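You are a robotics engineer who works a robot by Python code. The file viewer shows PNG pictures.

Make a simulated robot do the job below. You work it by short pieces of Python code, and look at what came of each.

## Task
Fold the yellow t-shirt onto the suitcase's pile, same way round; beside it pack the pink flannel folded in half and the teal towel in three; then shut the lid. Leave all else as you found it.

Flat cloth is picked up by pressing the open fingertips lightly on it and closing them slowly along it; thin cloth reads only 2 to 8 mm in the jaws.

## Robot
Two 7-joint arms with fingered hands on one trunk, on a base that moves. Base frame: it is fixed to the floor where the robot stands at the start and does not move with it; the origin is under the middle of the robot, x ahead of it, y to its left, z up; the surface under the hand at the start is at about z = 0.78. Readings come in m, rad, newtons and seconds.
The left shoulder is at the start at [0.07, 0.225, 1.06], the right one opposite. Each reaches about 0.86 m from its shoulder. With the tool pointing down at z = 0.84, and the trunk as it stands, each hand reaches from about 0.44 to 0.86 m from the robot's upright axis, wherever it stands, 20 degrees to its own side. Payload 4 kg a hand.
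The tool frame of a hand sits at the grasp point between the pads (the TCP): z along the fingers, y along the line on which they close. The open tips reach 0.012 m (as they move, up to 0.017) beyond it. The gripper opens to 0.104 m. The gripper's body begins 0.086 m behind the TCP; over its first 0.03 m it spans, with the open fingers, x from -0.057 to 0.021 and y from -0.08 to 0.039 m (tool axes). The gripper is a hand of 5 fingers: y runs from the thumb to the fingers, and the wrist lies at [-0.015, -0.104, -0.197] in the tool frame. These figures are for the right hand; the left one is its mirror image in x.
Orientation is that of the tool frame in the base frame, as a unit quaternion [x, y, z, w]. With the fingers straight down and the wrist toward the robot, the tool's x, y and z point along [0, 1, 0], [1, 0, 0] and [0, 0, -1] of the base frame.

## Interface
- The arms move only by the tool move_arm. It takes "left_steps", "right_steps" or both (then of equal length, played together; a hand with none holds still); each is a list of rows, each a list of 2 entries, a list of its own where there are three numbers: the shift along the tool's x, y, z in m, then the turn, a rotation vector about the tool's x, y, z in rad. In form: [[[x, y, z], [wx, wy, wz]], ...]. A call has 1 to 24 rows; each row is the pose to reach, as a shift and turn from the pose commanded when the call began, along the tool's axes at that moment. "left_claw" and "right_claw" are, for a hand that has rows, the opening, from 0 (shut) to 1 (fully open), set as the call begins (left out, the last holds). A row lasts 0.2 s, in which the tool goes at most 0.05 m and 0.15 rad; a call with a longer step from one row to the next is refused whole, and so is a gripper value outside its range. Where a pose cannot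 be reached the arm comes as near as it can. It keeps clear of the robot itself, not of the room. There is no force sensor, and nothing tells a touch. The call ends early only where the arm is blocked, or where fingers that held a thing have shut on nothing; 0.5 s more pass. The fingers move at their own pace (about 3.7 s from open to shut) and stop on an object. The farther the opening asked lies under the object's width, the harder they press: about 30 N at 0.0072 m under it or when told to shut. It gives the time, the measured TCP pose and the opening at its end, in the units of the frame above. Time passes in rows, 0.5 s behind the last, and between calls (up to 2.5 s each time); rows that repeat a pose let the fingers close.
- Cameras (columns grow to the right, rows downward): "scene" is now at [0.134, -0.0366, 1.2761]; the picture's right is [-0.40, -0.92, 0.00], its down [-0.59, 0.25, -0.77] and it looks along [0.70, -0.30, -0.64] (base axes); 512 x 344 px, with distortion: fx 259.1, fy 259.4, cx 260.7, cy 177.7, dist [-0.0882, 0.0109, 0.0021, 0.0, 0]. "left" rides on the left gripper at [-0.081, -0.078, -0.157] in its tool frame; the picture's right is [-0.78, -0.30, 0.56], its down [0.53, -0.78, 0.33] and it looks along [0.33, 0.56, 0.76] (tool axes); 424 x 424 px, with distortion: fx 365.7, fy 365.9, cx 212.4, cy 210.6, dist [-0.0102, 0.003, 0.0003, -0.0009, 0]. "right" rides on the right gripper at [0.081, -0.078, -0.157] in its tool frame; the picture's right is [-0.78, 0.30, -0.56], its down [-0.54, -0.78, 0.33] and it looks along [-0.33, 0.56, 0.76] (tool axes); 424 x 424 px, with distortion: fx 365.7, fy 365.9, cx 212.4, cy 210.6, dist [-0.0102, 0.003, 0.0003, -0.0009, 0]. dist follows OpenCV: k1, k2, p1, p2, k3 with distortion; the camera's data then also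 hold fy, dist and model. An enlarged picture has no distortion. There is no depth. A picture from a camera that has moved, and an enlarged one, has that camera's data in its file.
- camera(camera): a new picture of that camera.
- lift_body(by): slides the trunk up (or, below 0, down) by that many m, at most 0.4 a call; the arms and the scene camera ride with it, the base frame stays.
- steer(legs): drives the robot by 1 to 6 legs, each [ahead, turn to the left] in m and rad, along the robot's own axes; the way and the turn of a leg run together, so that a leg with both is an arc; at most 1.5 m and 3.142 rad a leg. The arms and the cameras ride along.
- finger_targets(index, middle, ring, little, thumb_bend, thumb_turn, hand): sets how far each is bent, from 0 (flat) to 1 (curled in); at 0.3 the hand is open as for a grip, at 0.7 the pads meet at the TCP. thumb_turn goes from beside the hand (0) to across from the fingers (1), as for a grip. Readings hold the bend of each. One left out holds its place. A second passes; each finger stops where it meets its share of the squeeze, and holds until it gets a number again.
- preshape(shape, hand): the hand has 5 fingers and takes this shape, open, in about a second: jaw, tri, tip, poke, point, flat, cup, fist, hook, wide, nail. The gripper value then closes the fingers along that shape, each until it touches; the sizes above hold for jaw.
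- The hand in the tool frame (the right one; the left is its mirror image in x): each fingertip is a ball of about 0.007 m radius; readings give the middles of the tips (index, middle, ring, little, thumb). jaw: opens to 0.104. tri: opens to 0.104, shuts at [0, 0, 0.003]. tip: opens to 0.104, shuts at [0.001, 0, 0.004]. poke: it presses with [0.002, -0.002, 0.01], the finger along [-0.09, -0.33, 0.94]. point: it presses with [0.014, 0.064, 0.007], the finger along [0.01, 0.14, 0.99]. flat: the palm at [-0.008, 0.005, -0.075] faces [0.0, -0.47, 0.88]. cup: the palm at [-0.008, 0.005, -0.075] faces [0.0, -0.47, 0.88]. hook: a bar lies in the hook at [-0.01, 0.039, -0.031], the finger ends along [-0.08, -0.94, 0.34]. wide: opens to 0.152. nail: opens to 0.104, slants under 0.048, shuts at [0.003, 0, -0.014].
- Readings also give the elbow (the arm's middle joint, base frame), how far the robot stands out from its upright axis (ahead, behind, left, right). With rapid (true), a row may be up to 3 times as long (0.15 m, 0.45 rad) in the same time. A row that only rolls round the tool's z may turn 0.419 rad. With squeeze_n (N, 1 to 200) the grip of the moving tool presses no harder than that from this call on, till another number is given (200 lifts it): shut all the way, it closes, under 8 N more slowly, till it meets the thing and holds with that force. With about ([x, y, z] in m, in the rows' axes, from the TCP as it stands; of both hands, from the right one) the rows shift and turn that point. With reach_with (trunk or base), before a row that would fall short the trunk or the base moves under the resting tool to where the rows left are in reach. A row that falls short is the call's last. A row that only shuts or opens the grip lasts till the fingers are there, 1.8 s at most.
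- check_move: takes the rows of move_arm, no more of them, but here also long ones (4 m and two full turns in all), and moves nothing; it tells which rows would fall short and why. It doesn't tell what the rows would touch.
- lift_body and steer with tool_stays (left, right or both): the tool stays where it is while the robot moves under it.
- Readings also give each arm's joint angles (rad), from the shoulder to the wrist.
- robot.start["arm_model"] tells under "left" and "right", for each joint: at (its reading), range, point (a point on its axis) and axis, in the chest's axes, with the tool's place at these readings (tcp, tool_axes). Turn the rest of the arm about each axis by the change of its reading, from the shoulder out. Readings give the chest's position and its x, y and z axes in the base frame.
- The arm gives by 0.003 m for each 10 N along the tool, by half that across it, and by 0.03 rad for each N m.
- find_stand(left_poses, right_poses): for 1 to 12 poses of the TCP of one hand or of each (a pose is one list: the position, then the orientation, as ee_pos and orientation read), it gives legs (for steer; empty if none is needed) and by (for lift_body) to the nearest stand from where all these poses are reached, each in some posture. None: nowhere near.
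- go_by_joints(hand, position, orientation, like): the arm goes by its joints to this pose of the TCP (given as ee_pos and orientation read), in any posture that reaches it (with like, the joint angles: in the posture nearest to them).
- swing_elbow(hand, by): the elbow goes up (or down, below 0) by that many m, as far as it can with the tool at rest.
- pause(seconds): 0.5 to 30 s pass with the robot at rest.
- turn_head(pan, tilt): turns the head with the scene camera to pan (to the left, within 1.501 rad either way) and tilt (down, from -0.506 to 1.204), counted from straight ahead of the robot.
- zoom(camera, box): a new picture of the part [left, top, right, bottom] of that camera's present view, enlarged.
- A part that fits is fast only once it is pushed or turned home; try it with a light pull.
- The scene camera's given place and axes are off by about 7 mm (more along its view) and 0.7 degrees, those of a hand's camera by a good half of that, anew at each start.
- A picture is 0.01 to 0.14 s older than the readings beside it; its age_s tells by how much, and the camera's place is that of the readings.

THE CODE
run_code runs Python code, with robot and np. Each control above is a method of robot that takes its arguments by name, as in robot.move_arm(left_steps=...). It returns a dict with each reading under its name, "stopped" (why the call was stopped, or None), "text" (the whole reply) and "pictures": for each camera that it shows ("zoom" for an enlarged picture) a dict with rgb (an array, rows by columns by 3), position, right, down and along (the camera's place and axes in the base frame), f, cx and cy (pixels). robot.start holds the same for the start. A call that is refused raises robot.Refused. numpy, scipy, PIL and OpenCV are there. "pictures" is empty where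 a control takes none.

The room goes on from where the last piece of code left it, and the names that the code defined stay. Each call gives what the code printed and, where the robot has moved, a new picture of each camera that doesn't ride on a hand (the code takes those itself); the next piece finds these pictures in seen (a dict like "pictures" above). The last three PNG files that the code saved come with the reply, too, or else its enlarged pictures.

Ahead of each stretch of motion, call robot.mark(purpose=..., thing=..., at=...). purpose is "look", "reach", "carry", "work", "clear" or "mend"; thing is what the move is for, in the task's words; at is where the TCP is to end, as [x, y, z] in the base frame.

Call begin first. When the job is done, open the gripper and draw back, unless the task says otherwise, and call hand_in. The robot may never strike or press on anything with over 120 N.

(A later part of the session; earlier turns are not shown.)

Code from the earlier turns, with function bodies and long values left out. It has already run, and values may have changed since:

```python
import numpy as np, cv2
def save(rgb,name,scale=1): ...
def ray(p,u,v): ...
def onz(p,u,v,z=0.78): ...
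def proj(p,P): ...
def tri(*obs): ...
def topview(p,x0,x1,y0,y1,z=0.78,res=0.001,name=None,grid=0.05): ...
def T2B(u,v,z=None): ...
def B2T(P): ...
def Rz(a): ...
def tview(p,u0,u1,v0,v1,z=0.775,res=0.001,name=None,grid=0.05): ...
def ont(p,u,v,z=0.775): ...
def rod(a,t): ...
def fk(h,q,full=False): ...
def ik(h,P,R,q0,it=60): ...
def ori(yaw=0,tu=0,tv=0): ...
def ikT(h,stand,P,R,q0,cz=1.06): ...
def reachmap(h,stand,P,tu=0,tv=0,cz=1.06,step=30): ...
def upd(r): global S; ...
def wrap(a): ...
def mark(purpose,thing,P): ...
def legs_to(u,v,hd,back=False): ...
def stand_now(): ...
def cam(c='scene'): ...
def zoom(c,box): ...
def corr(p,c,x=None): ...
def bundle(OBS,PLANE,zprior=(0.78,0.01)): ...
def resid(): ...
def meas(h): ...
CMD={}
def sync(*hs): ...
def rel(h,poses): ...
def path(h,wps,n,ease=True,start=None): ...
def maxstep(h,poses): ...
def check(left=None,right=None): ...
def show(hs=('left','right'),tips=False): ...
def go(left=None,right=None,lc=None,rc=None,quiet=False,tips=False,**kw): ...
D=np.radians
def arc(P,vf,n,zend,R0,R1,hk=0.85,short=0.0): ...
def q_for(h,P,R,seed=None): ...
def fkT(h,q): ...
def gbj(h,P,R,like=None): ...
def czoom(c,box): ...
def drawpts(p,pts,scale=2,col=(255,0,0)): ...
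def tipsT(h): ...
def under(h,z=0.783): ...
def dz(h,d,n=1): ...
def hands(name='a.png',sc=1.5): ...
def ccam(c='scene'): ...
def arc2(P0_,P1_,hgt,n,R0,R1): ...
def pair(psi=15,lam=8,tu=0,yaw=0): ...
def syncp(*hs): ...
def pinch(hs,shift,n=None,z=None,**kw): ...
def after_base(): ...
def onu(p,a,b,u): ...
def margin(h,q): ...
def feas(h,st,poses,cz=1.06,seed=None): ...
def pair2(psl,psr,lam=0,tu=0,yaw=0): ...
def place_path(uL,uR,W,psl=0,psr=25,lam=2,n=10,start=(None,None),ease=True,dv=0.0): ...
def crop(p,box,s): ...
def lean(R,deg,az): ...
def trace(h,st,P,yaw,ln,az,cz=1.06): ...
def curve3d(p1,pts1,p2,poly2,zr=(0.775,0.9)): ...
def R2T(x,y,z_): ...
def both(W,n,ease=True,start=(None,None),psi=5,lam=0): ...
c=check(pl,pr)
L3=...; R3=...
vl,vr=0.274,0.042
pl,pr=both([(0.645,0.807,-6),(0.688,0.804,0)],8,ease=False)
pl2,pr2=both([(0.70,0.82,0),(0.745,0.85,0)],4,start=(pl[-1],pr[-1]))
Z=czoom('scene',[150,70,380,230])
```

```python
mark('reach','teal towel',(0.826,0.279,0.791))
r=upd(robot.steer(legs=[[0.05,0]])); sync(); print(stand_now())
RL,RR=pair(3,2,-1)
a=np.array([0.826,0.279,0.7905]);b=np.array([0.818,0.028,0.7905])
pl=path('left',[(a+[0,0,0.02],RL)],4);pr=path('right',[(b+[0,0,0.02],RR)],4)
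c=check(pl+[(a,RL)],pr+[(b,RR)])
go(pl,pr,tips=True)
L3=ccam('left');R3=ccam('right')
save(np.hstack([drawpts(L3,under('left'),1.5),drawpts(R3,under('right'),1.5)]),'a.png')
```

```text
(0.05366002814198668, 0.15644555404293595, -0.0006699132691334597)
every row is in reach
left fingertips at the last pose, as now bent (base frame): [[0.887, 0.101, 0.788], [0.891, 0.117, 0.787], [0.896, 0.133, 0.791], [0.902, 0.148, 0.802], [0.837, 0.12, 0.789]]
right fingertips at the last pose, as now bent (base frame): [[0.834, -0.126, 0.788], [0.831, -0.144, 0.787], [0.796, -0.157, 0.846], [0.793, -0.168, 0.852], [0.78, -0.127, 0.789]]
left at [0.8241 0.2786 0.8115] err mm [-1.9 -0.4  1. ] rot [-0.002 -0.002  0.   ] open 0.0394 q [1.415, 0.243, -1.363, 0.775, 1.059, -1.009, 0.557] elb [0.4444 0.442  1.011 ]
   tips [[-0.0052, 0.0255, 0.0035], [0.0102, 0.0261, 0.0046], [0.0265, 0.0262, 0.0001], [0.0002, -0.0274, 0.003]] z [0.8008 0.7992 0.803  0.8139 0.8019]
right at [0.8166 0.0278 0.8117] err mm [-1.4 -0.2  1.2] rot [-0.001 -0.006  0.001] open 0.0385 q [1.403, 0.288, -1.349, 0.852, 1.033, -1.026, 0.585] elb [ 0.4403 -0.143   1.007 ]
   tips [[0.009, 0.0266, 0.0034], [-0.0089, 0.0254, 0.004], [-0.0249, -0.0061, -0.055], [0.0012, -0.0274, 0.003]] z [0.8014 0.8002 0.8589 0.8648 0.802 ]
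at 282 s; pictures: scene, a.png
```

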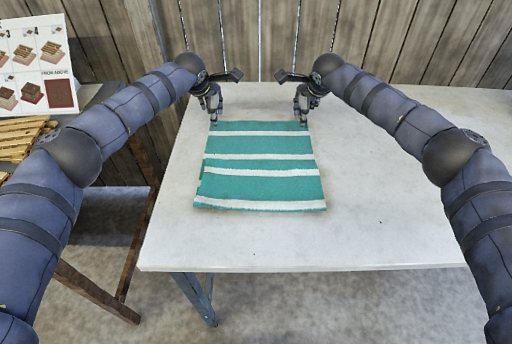

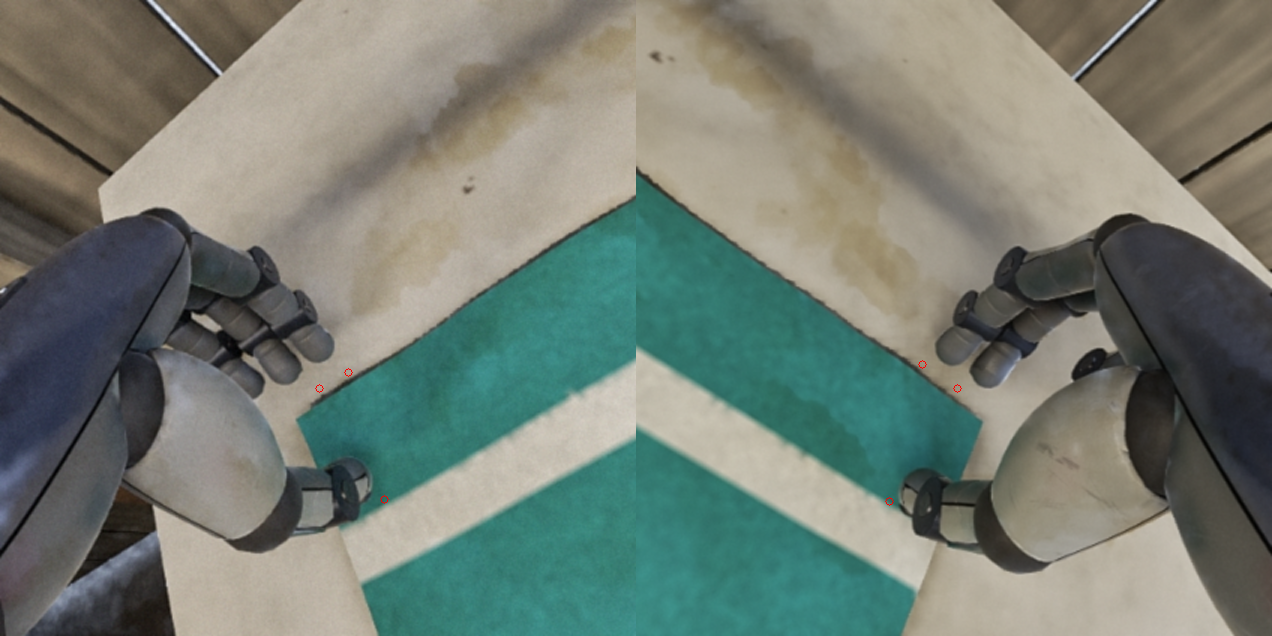

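```python
syncp()
a=np.array([0.829,0.279,0.7908]);b=np.array([0.821,0.028,0.7908])
go(path('left',[(a,RL)],3),path('right',[(b,RR)],3))
mark('work','teal towel',(0.559,0.281,0.812))
pinch(('left','right'),-0.016)
RL2,RR2=pair(3,2,22)
al=arc2((0.813,0.280,0.794),(0.560,0.282,0.812),0.10,18,RL,RL2)
ar=arc2((0.805,0.027,0.794),(0.547,0.027,0.812),0.10,18,RR,RR2)
c=check(al,ar)
go(al[:4],ar[:4],quiet=True)
L3,R3=hands()
```

```text
left at [0.829  0.2791 0.7927] err mm [0.  0.1 1.9] rot [-0.    -0.003  0.   ] open 0.0394 q [1.389, 0.209, -1.356, 0.7, 1.056, -0.963, 0.522] elb [0.4446 0.4308 1.0019]
right at [0.8208 0.0286 0.7938] err mm [-0.2  0.6  3. ] rot [-0.001 -0.003  0.002] open 0.0388 q [1.377, 0.257, -1.344, 0.787, 1.028, -0.988, 0.557] elb [ 0.4415 -0.1336  0.999 ]
left at [0.8129 0.2805 0.7939] err mm [-0.1  0.6  3.1] rot [-0.    -0.003  0.   ] open 0.0 q [1.377, 0.283, -1.367, 0.857, 1.019, -1.0, 0.611] elb [0.4399 0.4544 0.999 ]
   tips [[-0.0064, 0.0023, 0.0032], [0.0114, 0.002, 0.0049], [0.0265, -0.0002, -0.0005], [0.0001, -0.0084, 0.0026]] z [0.7839 0.7816 0.7865 0.7969 0.7844]
right at [0.8051 0.0285 0.795 ] err mm [0.  1.4 4.2] rot [ 0.002 -0.009  0.001] open 0.0 q [1.365, 0.321, -1.351, 0.93, 0.991, -1.019, 0.639] elb [ 0.4354 -0.1542  0.995 ]
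   tips [[0.0095, 0.0048, 0.0052], [-0.0086, 0.0064, 0.0049], [-0.0254, -0.0073, -0.0572], [0.0012, -0.0105, 0.0045]] z [0.7831 0.7827 0.8442 0.851  0.7836]
every row is in reach
left fingertips at the last pose, as now bent (base frame): [[0.607, 0.161, 0.809], [0.611, 0.179, 0.807], [0.612, 0.194, 0.811], [0.613, 0.21, 0.823], [0.599, 0.169, 0.806]]
right fingertips at the last pose, as now bent (base frame): [[0.55, -0.071, 0.809], [0.548, -0.089, 0.809], [0.51, -0.101, 0.862], [0.505, -0.112, 0.867], [0.534, -0.077, 0.804]]
at 286 s; pictures: scene, a.png
```

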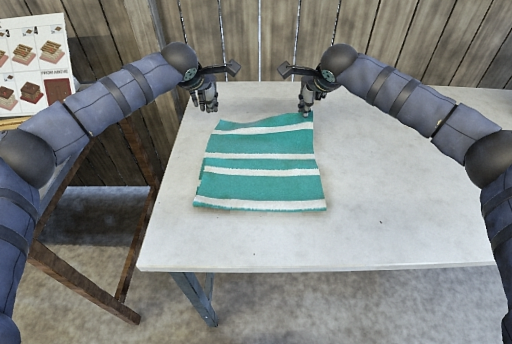

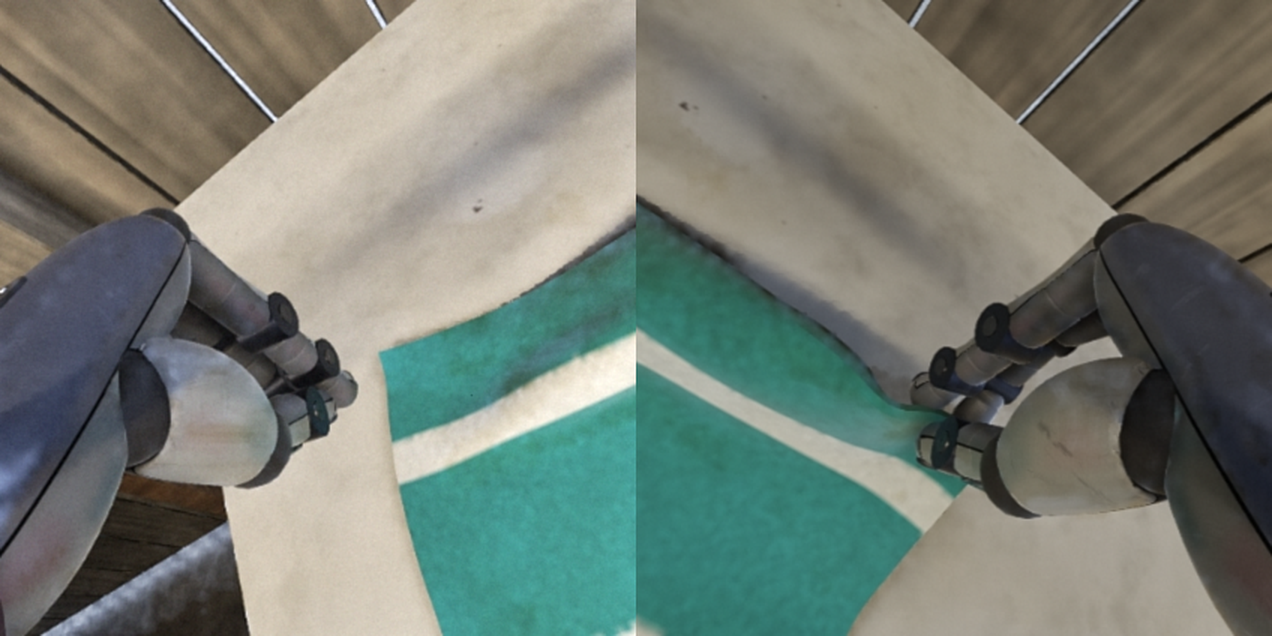

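```python
mark('mend','teal towel',(0.826,0.277,0.791))
RL=ori(D(-3),D(1.5),0)
go(path('left',[((0.826,0.277,0.815),RL)],8),path('right',[((0.803,0.030,0.803),RR)],8),lc=0.046,tips=True)
L3=ccam('left'); save(drawpts(L3,under('left'),1.6),'a.png')
tview(L3,0.70,0.92,0.12,0.36,z=0.784,name='top1.png',res=0.0004,grid=0.02)
```

```text
left at [0.827  0.2771 0.8152] err mm [1.  0.1 0.2] rot [ 0.004 -0.006  0.   ] open 0.0449 q [1.419, 0.251, -1.381, 0.824, 0.986, -1.002, 0.613] elb [0.4438 0.445  1.01  ]
   tips [[-0.0057, 0.0299, 0.0044], [0.0106, 0.0299, 0.0039], [0.027, 0.0317, -0.0008], [0.0002, -0.0314, 0.0028]] z [0.8047 0.8053 0.8102 0.8218 0.8044]
right at [0.8034 0.0298 0.8029] err mm [ 0.4 -0.2 -0.1] rot [ 0.    -0.002 -0.001] open 0.0 q [1.379, 0.326, -1.347, 0.948, 0.997, -1.045, 0.646] elb [ 0.4357 -0.1561  0.999 ]
   tips [[0.0115, 0.0054, 0.0043], [-0.0092, 0.007, 0.0058], [-0.0249, -0.0039, -0.0653], [0.0012, -0.0105, 0.0045]] z [0.7919 0.7897 0.8603 0.865  0.7916]
at 289 s; pictures: scene, a.png, top1.png
```

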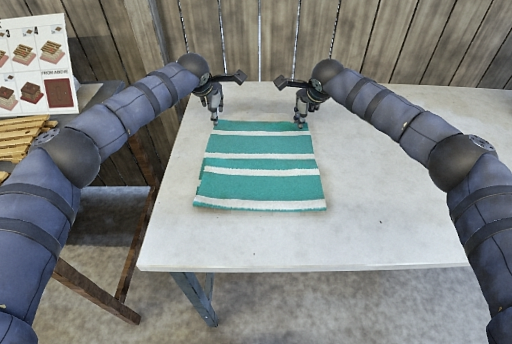

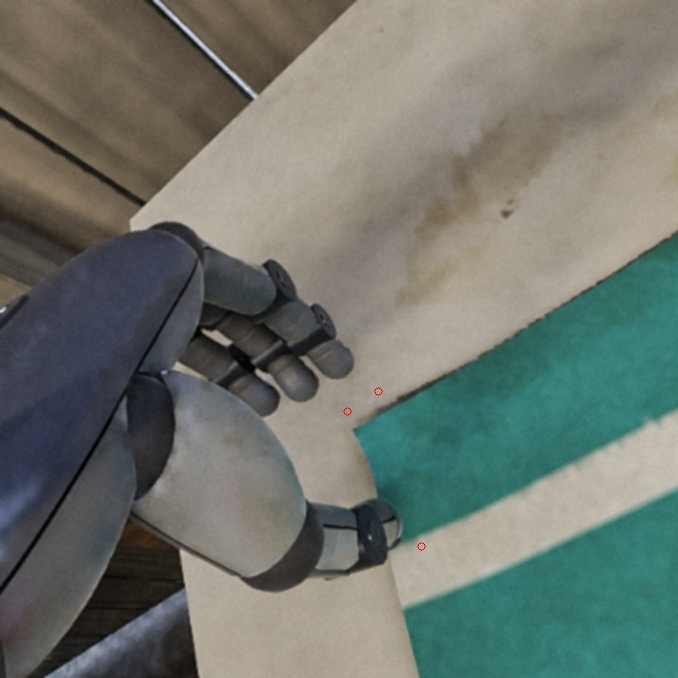

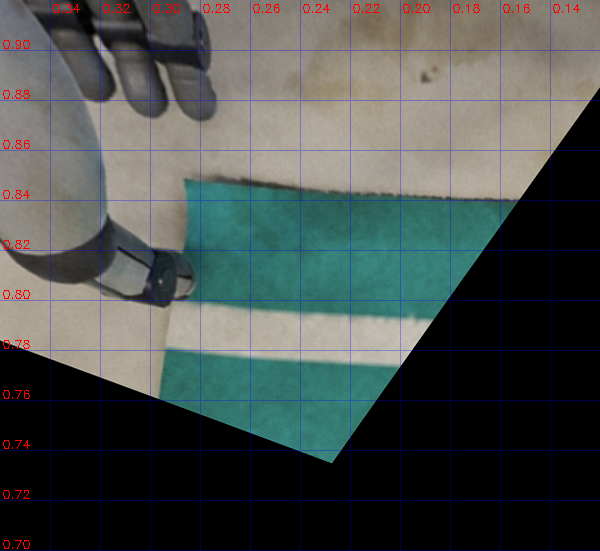

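```python
syncp('left')
a=np.array([0.826,0.264,0.7903])
go(left=path('left',[(a+[0,0,0.015],RL),(a,RL)],3),tips=True)
pinch(('left',),-0.012)
La=ccam('left')
al=arc2(CMD['left'][0]+[0,0,0.004],(0.562,0.280,0.812),0.10,18,RL,RL2)
ar=arc2((0.803,0.030,0.803),(0.547,0.027,0.812),0.097,18,RR,RR2)
mark('work','teal towel',(0.562,0.280,0.812))
go(al[:3],ar[:3],tips=True)
Lb=ccam('left'); save(np.hstack([La['rgb'],Lb['rgb']]),'a.png',1.5)
```

```text
left at [0.8256 0.2637 0.7941] err mm [-0.4 -0.3  3.8] rot [ 0.004 -0.006  0.   ] open 0.045 q [1.386, 0.216, -1.386, 0.792, 0.956, -0.97, 0.634] elb [0.4442 0.4328 0.999 ]
   tips [[-0.0057, 0.0299, 0.0044], [0.0106, 0.0299, 0.0039], [0.027, 0.0317, -0.0008], [0.0002, -0.0314, 0.0028]] z [0.7836 0.7842 0.7891 0.8007 0.7833]
left at [0.8138 0.2637 0.794 ] err mm [-0.2 -0.9  3.7] rot [ 0.001 -0.009  0.   ] open 0.0 q [1.391, 0.265, -1.424, 0.897, 0.953, -0.986, 0.703] elb [0.4411 0.4484 1.001 ]
   tips [[-0.0056, 0.0032, 0.0038], [0.013, 0.0014, 0.0035], [0.027, -0.0004, 0.0003], [0.0006, -0.0129, 0.0035]] z [0.7833 0.7836 0.7868 0.7998 0.783 ]
left at [0.7964 0.2661 0.8473] err mm [-0.7  0.4  0. ] rot [ 0.002 -0.001  0.001] open 0.0 q [1.442, 0.37, -1.4, 1.129, 0.904, -1.08, 0.806] elb [0.4355 0.482  1.02  ]
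   tips [[-0.0056, 0.0032, 0.0038], [0.0113, 0.0013, 0.0044], [0.027, -0.0004, 0.0003], [-0.0003, -0.0121, 0.0034]] z [0.8368 0.836  0.84   0.8531 0.8359]
right at [0.7852 0.0301 0.8538] err mm [-0.7  0.3  0.8] rot [-0.001 -0.002 -0.002] open 0.0 q [1.436, 0.428, -1.365, 1.178, 0.956, -1.11, 0.775] elb [ 0.4279 -0.1883  1.02  ]
   tips [[0.0115, 0.0054, 0.0043], [-0.0092, 0.007, 0.0058], [-0.0249, -0.0039, -0.0653], [0.0012, -0.0105, 0.0045]] z [0.8431 0.8411 0.911  0.9156 0.8418]
at 293 s; pictures: scene, a.png
```

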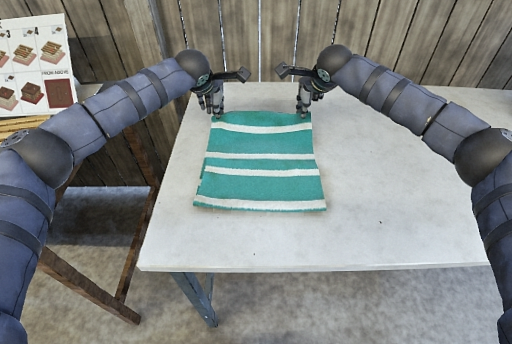

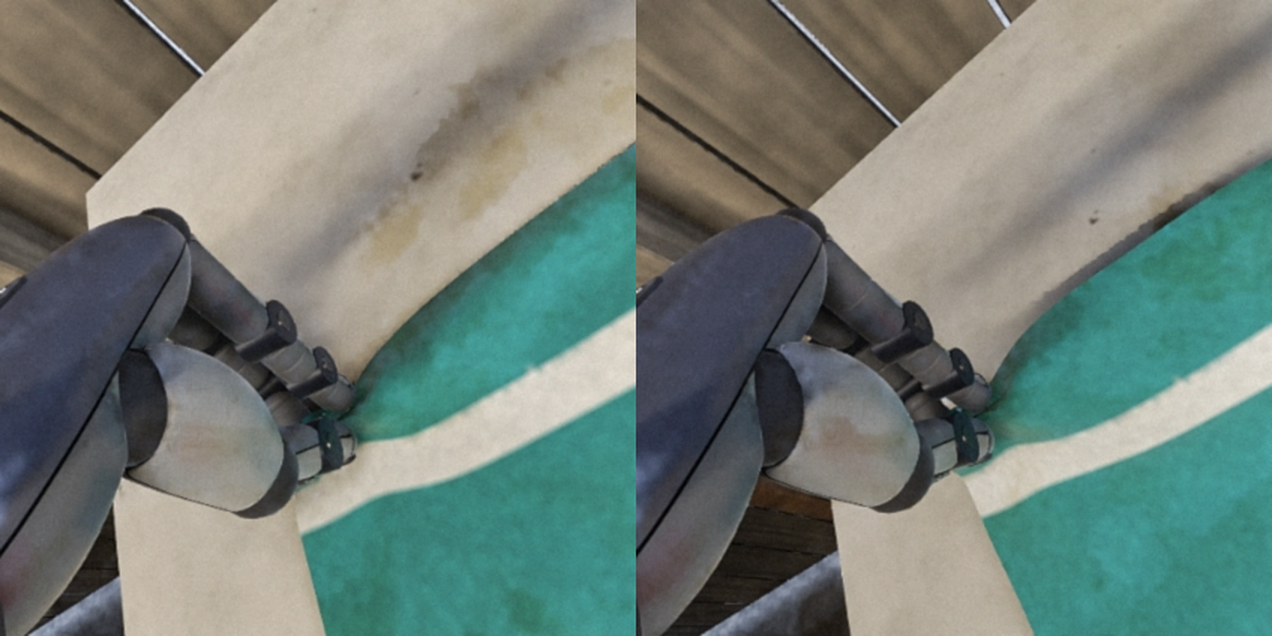

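```python
al=arc2((0.814,0.2646,0.7943),(0.564,0.276,0.813),0.10,18,RL,RL2)
ar=arc2((0.803,0.030,0.803),(0.549,0.029,0.813),0.097,18,RR,RR2)
go(al[3:],ar[3:],tips=True)
L3,R3=hands()
Z=czoom('scene',[150,90,380,250]); save(Z['rgb'],'b.png',2)
tview(Z,0.42,0.78,-0.08,0.38,z=0.79,name='top1.png',res=0.0006)
```

```text
left at [0.5634 0.2761 0.8124] err mm [-0.6  0.1 -0.6] rot [-0.     0.002 -0.002] open 0.0 q [1.206, 0.822, -1.562, 2.293, 0.187, -1.419, 1.529] elb [0.346 0.609 0.972]
   tips [[-0.0063, 0.0035, 0.0051], [0.0105, 0.0019, 0.0038], [0.027, -0.0004, 0.0003], [-0.0001, -0.0111, 0.0032]] z [0.8021 0.8024 0.8046 0.8173 0.7983]
right at [0.5497 0.0295 0.8128] err mm [ 0.7  0.5 -0.2] rot [-0.003  0.002  0.   ] open 0.0 q [1.18, 0.853, -1.55, 2.344, 0.168, -1.44, 1.525] elb [ 0.3367 -0.3043  0.969 ]
   tips [[0.0115, 0.0054, 0.0043], [-0.0092, 0.007, 0.0058], [-0.0249, -0.0039, -0.0653], [0.0012, -0.0105, 0.0045]] z [0.804  0.8029 0.8646 0.8686 0.7977]
at 298 s; pictures: scene, a.png, b.png, top1.png
```

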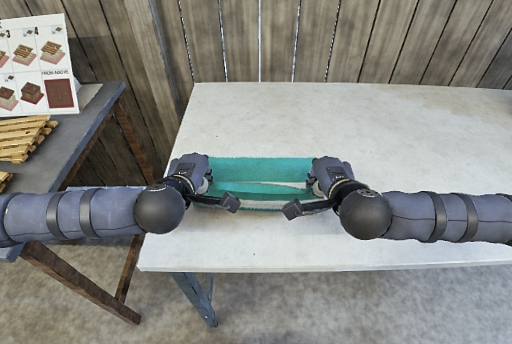

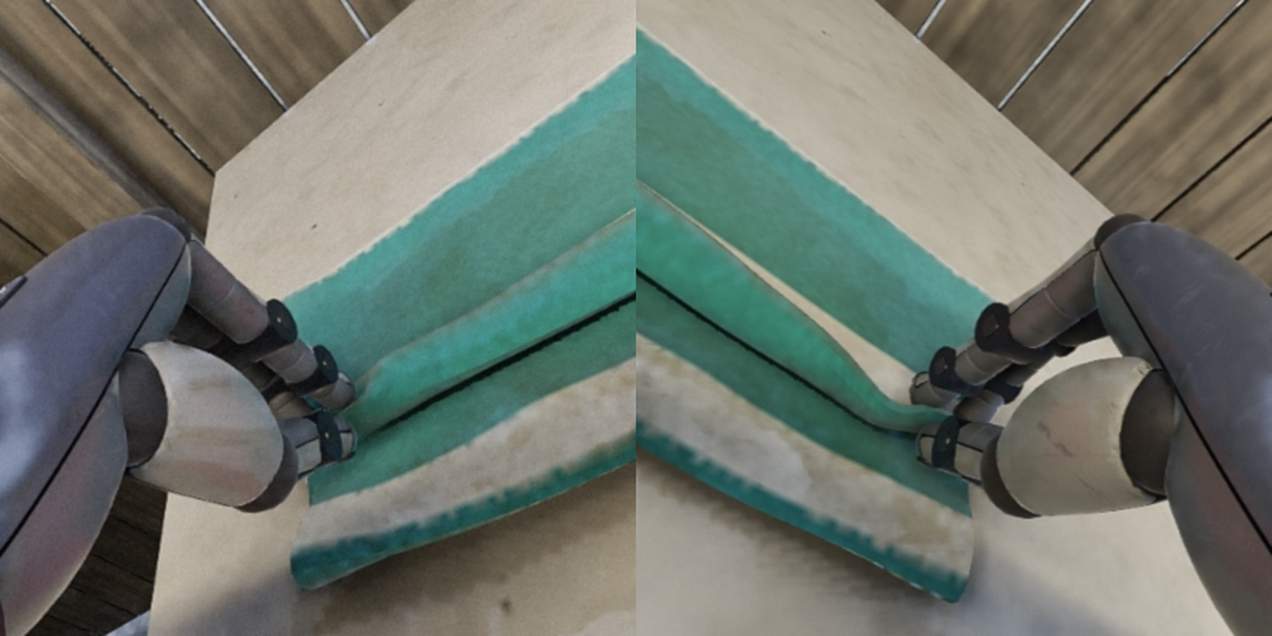

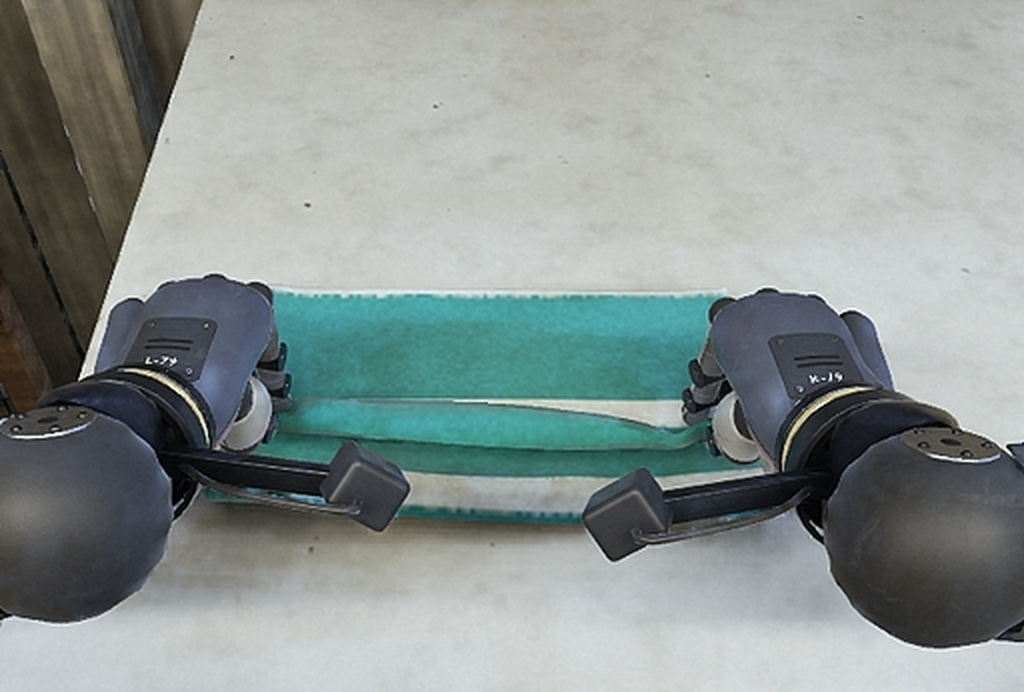

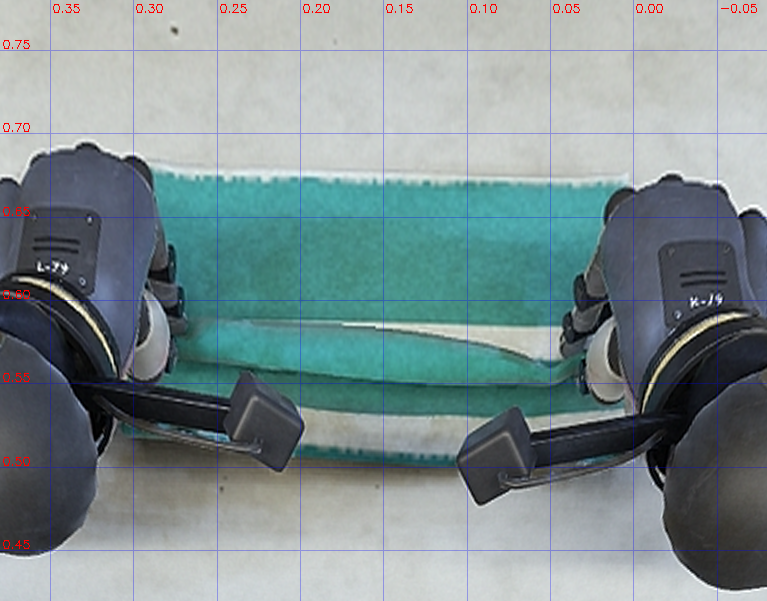

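```python
mark('clear','teal towel',(0.535,0.272,0.84))
RL,RR=pair(3,1,3)
pl=path('left',[((0.552,0.277,0.811),pair(3,2,13)[0]),((0.505,0.279,0.808),RL)],9,ease=False)
pr=path('right',[((0.538,0.028,0.811),pair(3,2,13)[1]),((0.492,0.027,0.808),RR)],9,ease=False)
RL,RR=pair2(0,20,1,3)
pl+=path('left',[((0.505,0.279,0.826),pl[-1][1]),((0.535,0.268,0.842),RL)],4,start=pl[-1],ease=False)
pr+=path('right',[((0.492,0.027,0.826),pr[-1][1]),((0.52,0.045,0.842),RR)],4,start=pr[-1],ease=False)
print(maxstep('right',pr)); c=check(pl,pr)
go(pl,pr,lc=0.045,rc=0.045,tips=True)
L3,R3=hands()
Z=czoom('scene',[150,110,380,270]); save(Z['rgb'],'b.png',2)
a=tview(L3,0.45,0.72,-0.03,0.34,z=0.791,res=0.0006);b=tview(R3,0.45,0.72,-0.03,0.34,z=0.791,res=0.0006); save(np.hstack([a,b]),'top1.png')
```

```text
(np.float64(0.021476061759304447), np.float64(0.08781285684612287))
every row is in reach
left fingertips at the last pose, as now bent (base frame): [[0.579, 0.151, 0.837], [0.581, 0.17, 0.838], [0.582, 0.186, 0.841], [0.586, 0.2, 0.853], [0.566, 0.161, 0.838]]
right fingertips at the last pose, as now bent (base frame): [[0.523, -0.045, 0.837], [0.527, -0.065, 0.836], [0.515, -0.082, 0.907], [0.515, -0.095, 0.911], [0.509, -0.057, 0.837]]
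left at [0.535  0.2688 0.8418] err mm [-0.   0.8 -0.2] rot [ 0.    -0.003 -0.001] open 0.045 q [1.368, 0.756, -1.438, 2.25, 0.756, -1.566, 1.456] elb [0.3715 0.5937 1.008 ]
   tips [[-0.0055, 0.0296, 0.0044], [0.0107, 0.03, 0.0034], [0.0278, 0.0297, -0.0001], [-0.0004, -0.0311, 0.0029]] z [0.8322 0.8329 0.8361 0.8486 0.8302]
right at [0.5211 0.0456 0.8415] err mm [ 1.1  0.6 -0.5] rot [ 0.001 -0.004 -0.001] open 0.045 q [1.344, 0.873, -1.41, 2.288, 0.829, -1.312, 1.107] elb [ 0.3438 -0.309   1.008 ]
   tips [[0.0094, 0.0295, 0.0041], [-0.0089, 0.0295, 0.0039], [-0.0257, -0.0066, -0.0556], [-0.0001, -0.0307, 0.0034]] z [0.8321 0.8324 0.8897 0.8958 0.8293]
at 301 s; pictures: scene, a.png, b.png, top1.png
```

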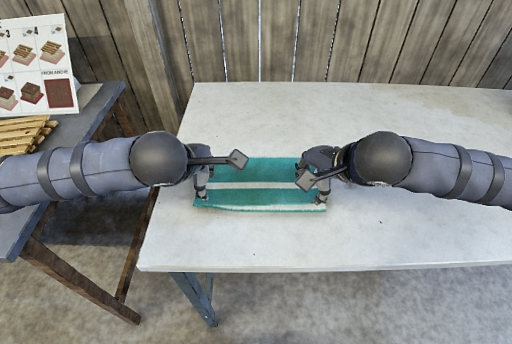

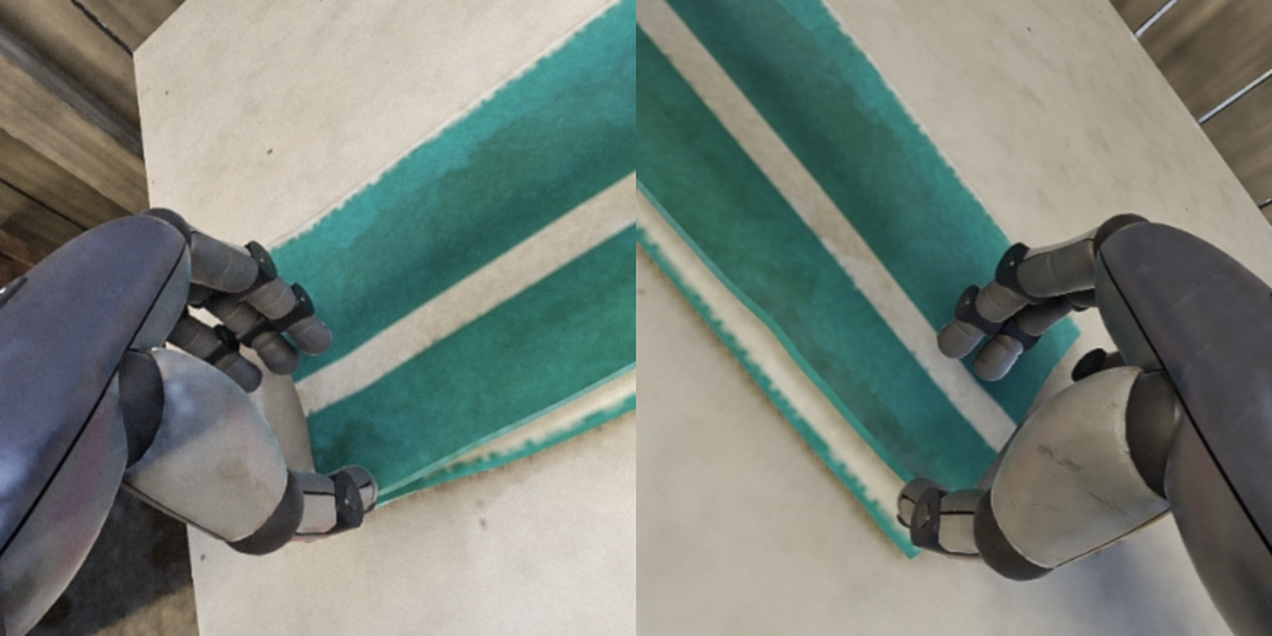

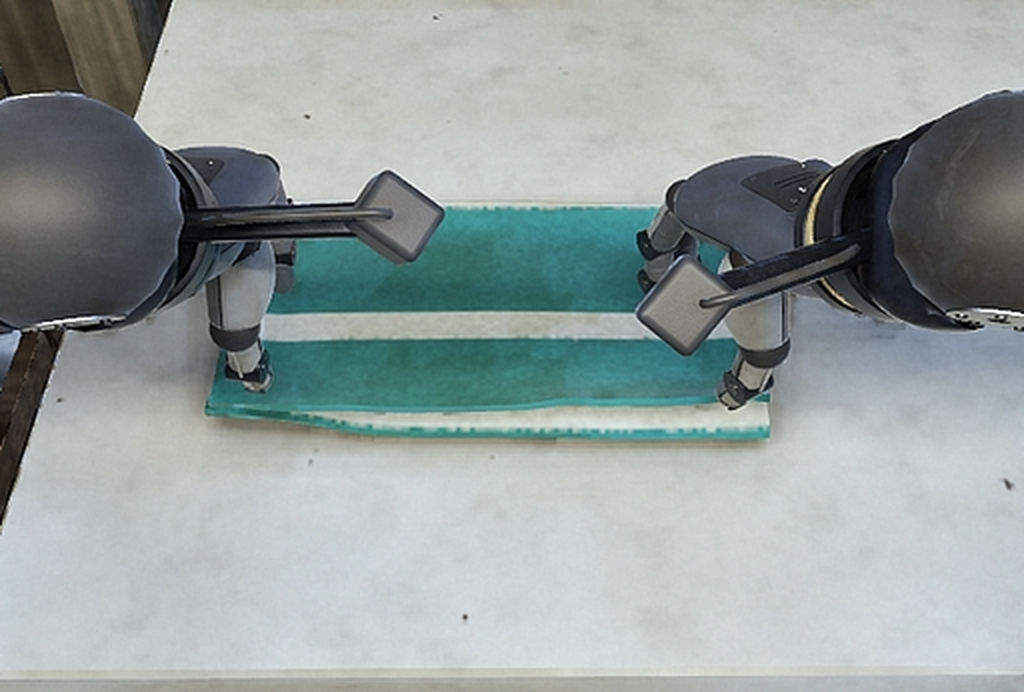

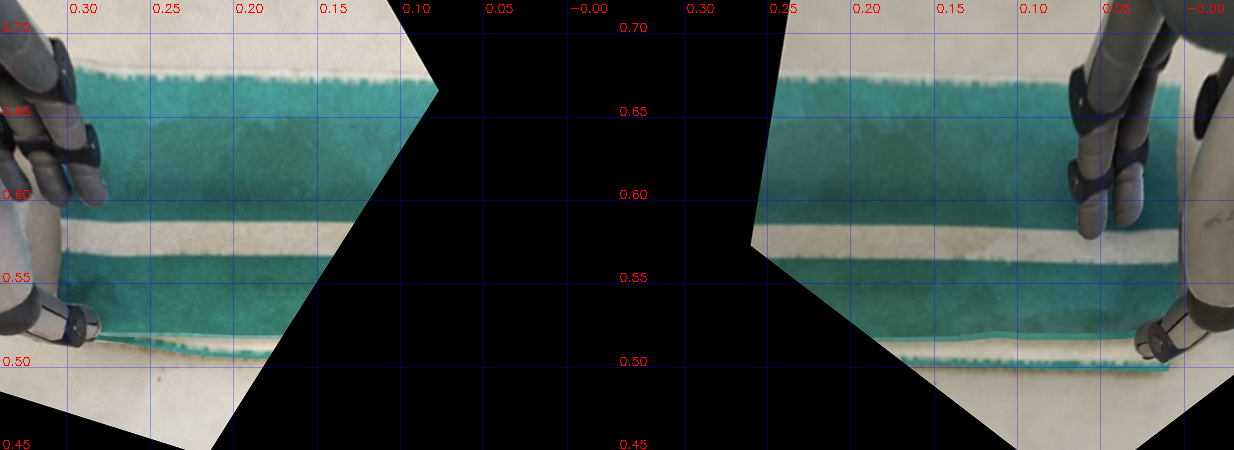

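```python
import inspect
p=ccam('scene'); save(p['rgb'],'sc.png',2)
hands('h.png')
show()
```

```text
left at [0.535  0.2688 0.8418] err mm [-0.   0.8 -0.2] rot [ 0.    -0.003 -0.001] open 0.045 q [1.368, 0.756, -1.438, 2.25, 0.756, -1.566, 1.456] elb [0.3715 0.5937 1.008 ]
right at [0.5211 0.0456 0.8415] err mm [ 1.1  0.6 -0.5] rot [ 0.001 -0.004 -0.001] open 0.045 q [1.344, 0.873, -1.41, 2.288, 0.829, -1.312, 1.107] elb [ 0.3438 -0.309   1.008 ]
at 301 s; pictures: sc.png, h.png
```

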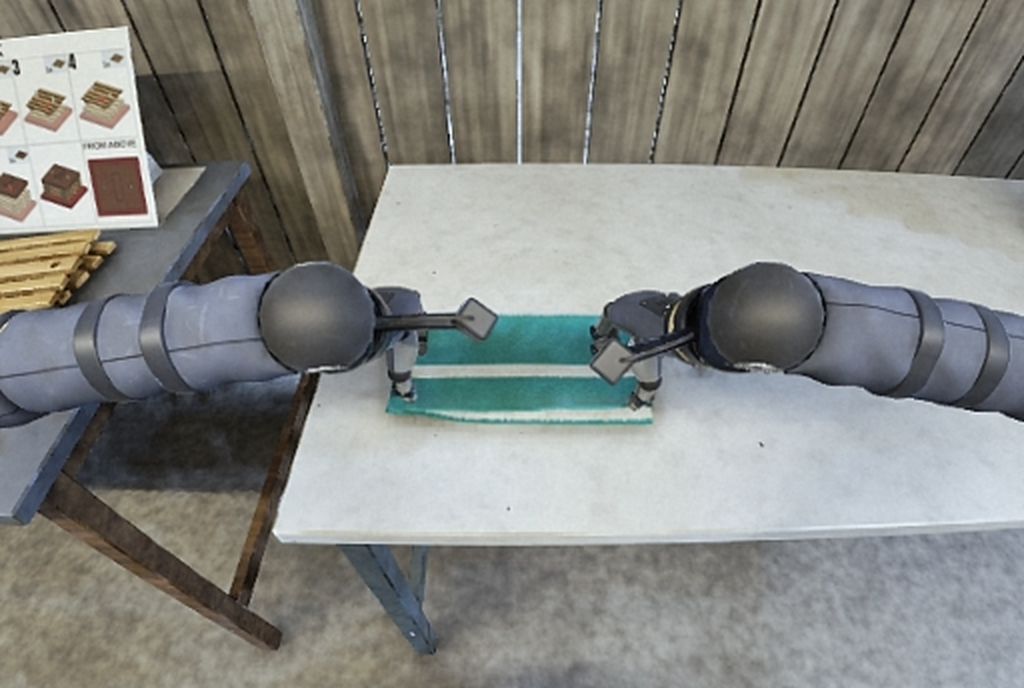

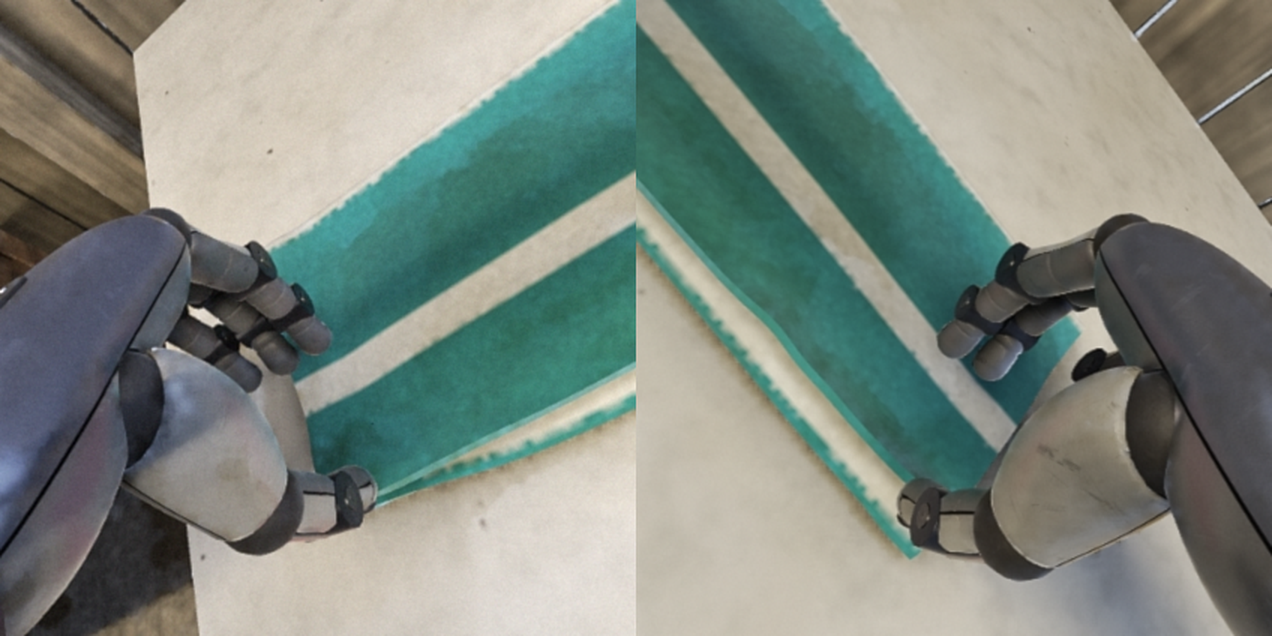

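```python
l=ccam('left'); r_=ccam('right')
a=drawpts(l,under('left',0.787),2); b=drawpts(r_,under('right',0.787),2)
print(type(a))
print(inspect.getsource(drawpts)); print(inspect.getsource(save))
print(tipsT('left'));print(tipsT('right'))
z=czoom('scene',[180,140,340,230]); tview(z,0.44,0.72,-0.05,0.36,0.788,0.0005,'tv.png')
save(np.hstack([np.array(a),np.array(b)]),'h.png',1)
```

```text
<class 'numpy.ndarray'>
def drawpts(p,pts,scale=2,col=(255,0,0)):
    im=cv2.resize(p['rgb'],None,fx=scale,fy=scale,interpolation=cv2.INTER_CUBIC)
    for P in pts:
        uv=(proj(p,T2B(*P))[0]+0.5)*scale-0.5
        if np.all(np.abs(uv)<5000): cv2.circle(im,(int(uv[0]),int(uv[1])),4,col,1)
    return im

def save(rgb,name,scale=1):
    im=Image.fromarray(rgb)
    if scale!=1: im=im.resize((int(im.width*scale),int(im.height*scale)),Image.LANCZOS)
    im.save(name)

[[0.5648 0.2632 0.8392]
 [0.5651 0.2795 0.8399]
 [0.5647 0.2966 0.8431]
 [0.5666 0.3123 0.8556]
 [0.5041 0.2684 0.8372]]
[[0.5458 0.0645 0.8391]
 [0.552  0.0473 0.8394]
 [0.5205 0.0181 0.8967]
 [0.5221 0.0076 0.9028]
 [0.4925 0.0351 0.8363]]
at 301 s; pictures: tv.png, h.png
```

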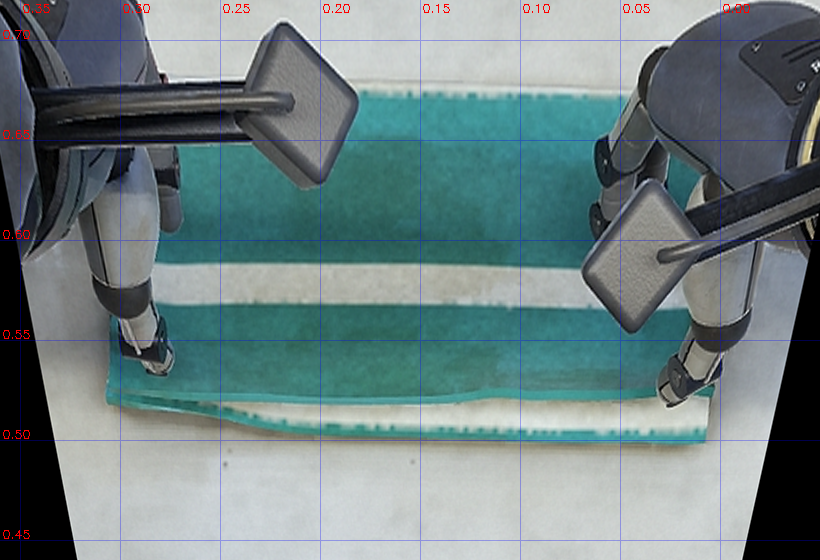

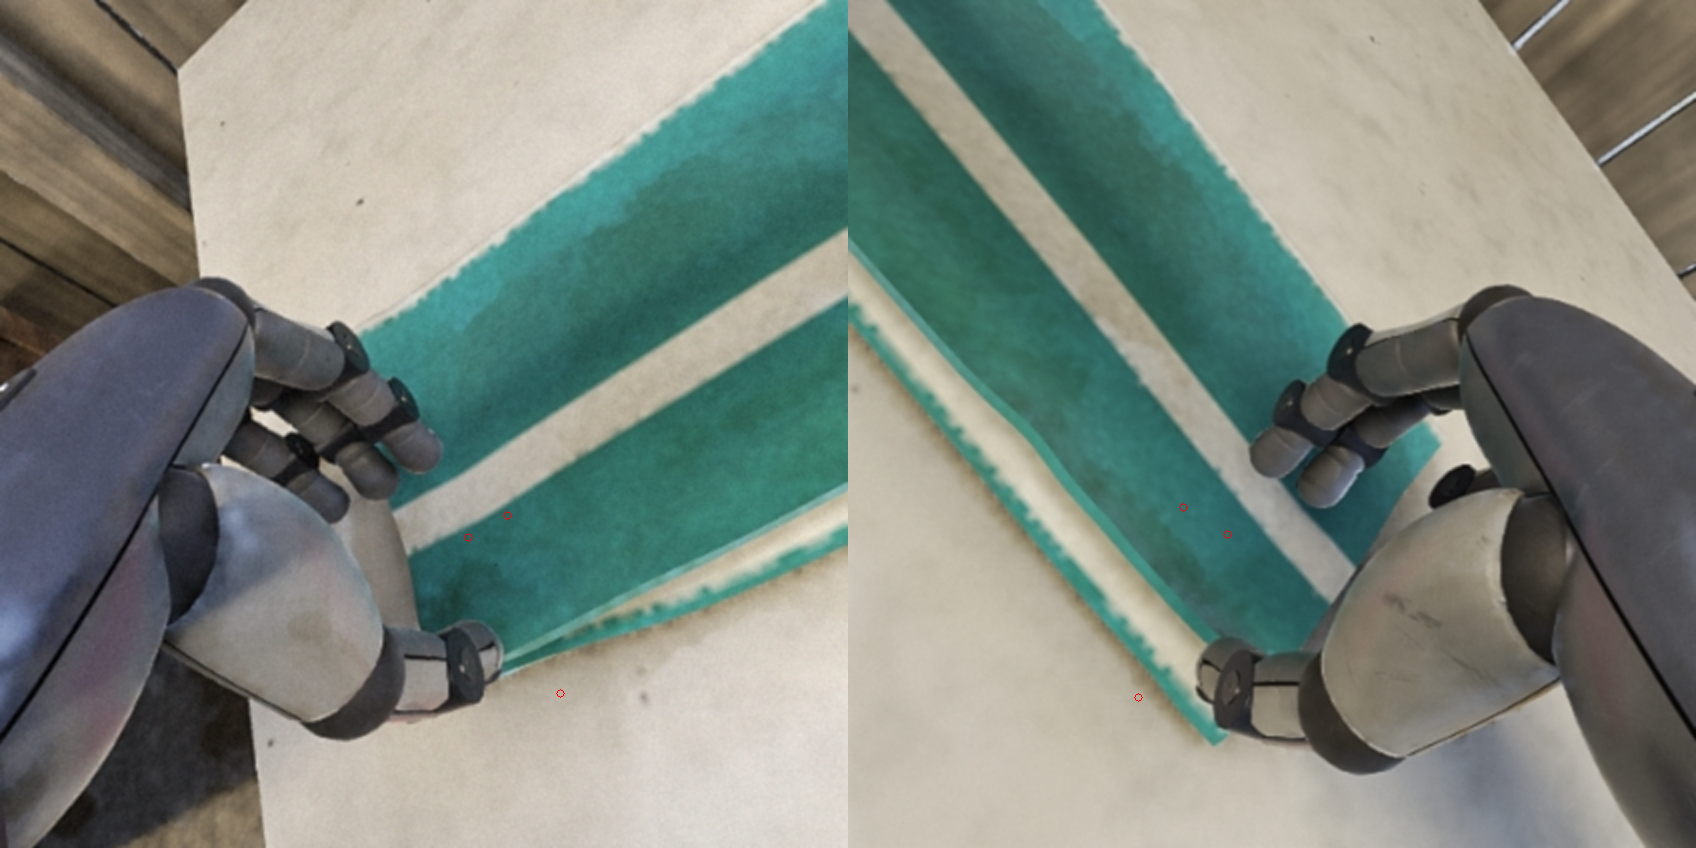

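```python
RL,RR=pair2(0,20,1,5)
PL=(0.5305,0.256,0.7925); PR=(0.5195,0.046,0.7925)
mark('reach','teal towel',PL)
L=path('left',[((0.531,0.257,0.812),RL),(PL,RL)],4); R_=path('right',[((0.5195,0.046,0.812),RR),(PR,RR)],4)
go(L,R_,tips=True)
print(tipsT('left'));print(tipsT('right'))
hands('h.png',2)
```

```text
left at [0.5306 0.2566 0.7957] err mm [0.1 0.6 3.2] rot [ 0.002 -0.014  0.001] open 0.0457 q [1.262, 0.719, -1.518, 2.243, 0.552, -1.539, 1.524] elb [0.3725 0.5837 0.978 ]
   tips [[-0.0055, 0.0296, 0.0044], [0.0109, 0.0306, 0.0032], [0.0278, 0.0297, -0.0001], [-0.0004, -0.0311, 0.0029]] z [0.7874 0.7884 0.7914 0.804  0.7827]
right at [0.5208 0.0469 0.796 ] err mm [1.3 0.9 3.5] rot [ 0.005 -0.012  0.   ] open 0.0454 q [1.241, 0.873, -1.489, 2.281, 0.621, -1.241, 1.159] elb [ 0.3378 -0.3091  0.985 ]
   tips [[0.0094, 0.0295, 0.0041], [-0.0089, 0.0291, 0.0033], [-0.0257, -0.0066, -0.0556], [-0.0001, -0.0307, 0.0034]] z [0.7878 0.7888 0.844  0.8501 0.7825]
[[0.5605 0.2511 0.7944]
 [0.5614 0.2675 0.7954]
 [0.5601 0.2845 0.7984]
 [0.5614 0.3002 0.811 ]
 [0.4999 0.2562 0.7897]]
[[0.5456 0.0659 0.7948]
 [0.5514 0.0486 0.7958]
 [0.5179 0.0193 0.851 ]
 [0.5193 0.0088 0.8571]
 [0.4925 0.0364 0.7895]]
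at 302 s; pictures: scene, h.png
```

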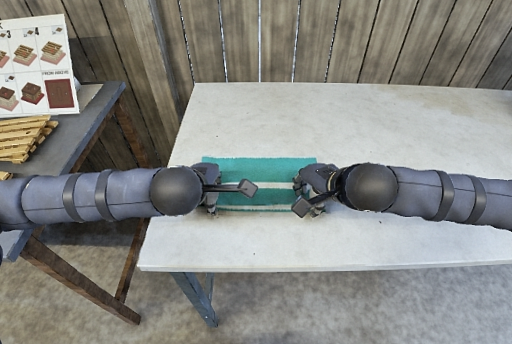

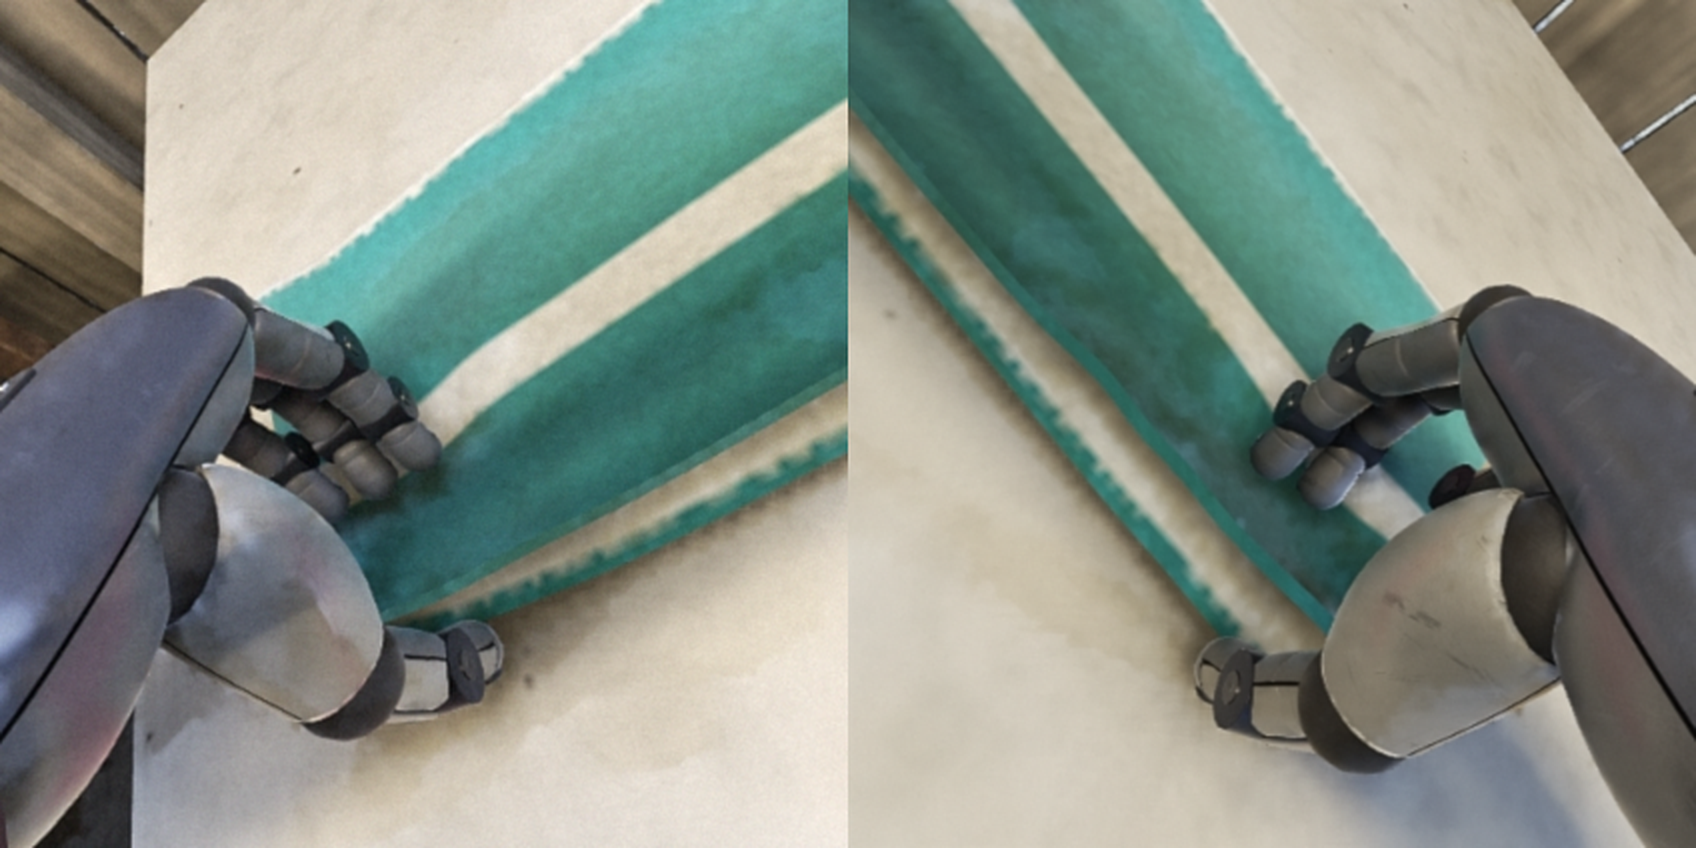

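```python
pinch(('left','right'),+0.018)
hands('h.png',2)
z=czoom('scene',[180,140,340,230]); save(z['rgb'],'z.png',1)
```

```text
left at [0.5473 0.2547 0.7975] err mm [-1.2 -1.4  5. ] rot [ 0.    -0.01  -0.007] open 0.0062 q [1.288, 0.707, -1.52, 2.187, 0.581, -1.496, 1.496] elb [0.3762 0.5804 0.983 ]
   tips [[-0.0006, 0.0136, 0.0028], [0.0104, 0.0111, 0.0034], [0.0282, 0.0071, 0.0012], [0.0032, -0.0087, 0.0021]] z [0.789  0.788  0.7895 0.8024 0.7875]
right at [0.5364 0.0537 0.7969] err mm [0.  1.5 4.4] rot [ 0.005 -0.011  0.003] open 0.0077 q [1.25, 0.838, -1.478, 2.222, 0.646, -1.227, 1.133] elb [ 0.3461 -0.3003  0.984 ]
   tips [[0.0078, 0.0123, 0.0027], [-0.0079, 0.0127, 0.002], [-0.0251, -0.007, -0.0575], [0.0004, -0.0053, 0.0013]] z [0.7883 0.7893 0.8467 0.8519 0.7881]
at 307 s; pictures: scene, h.png, z.png
```

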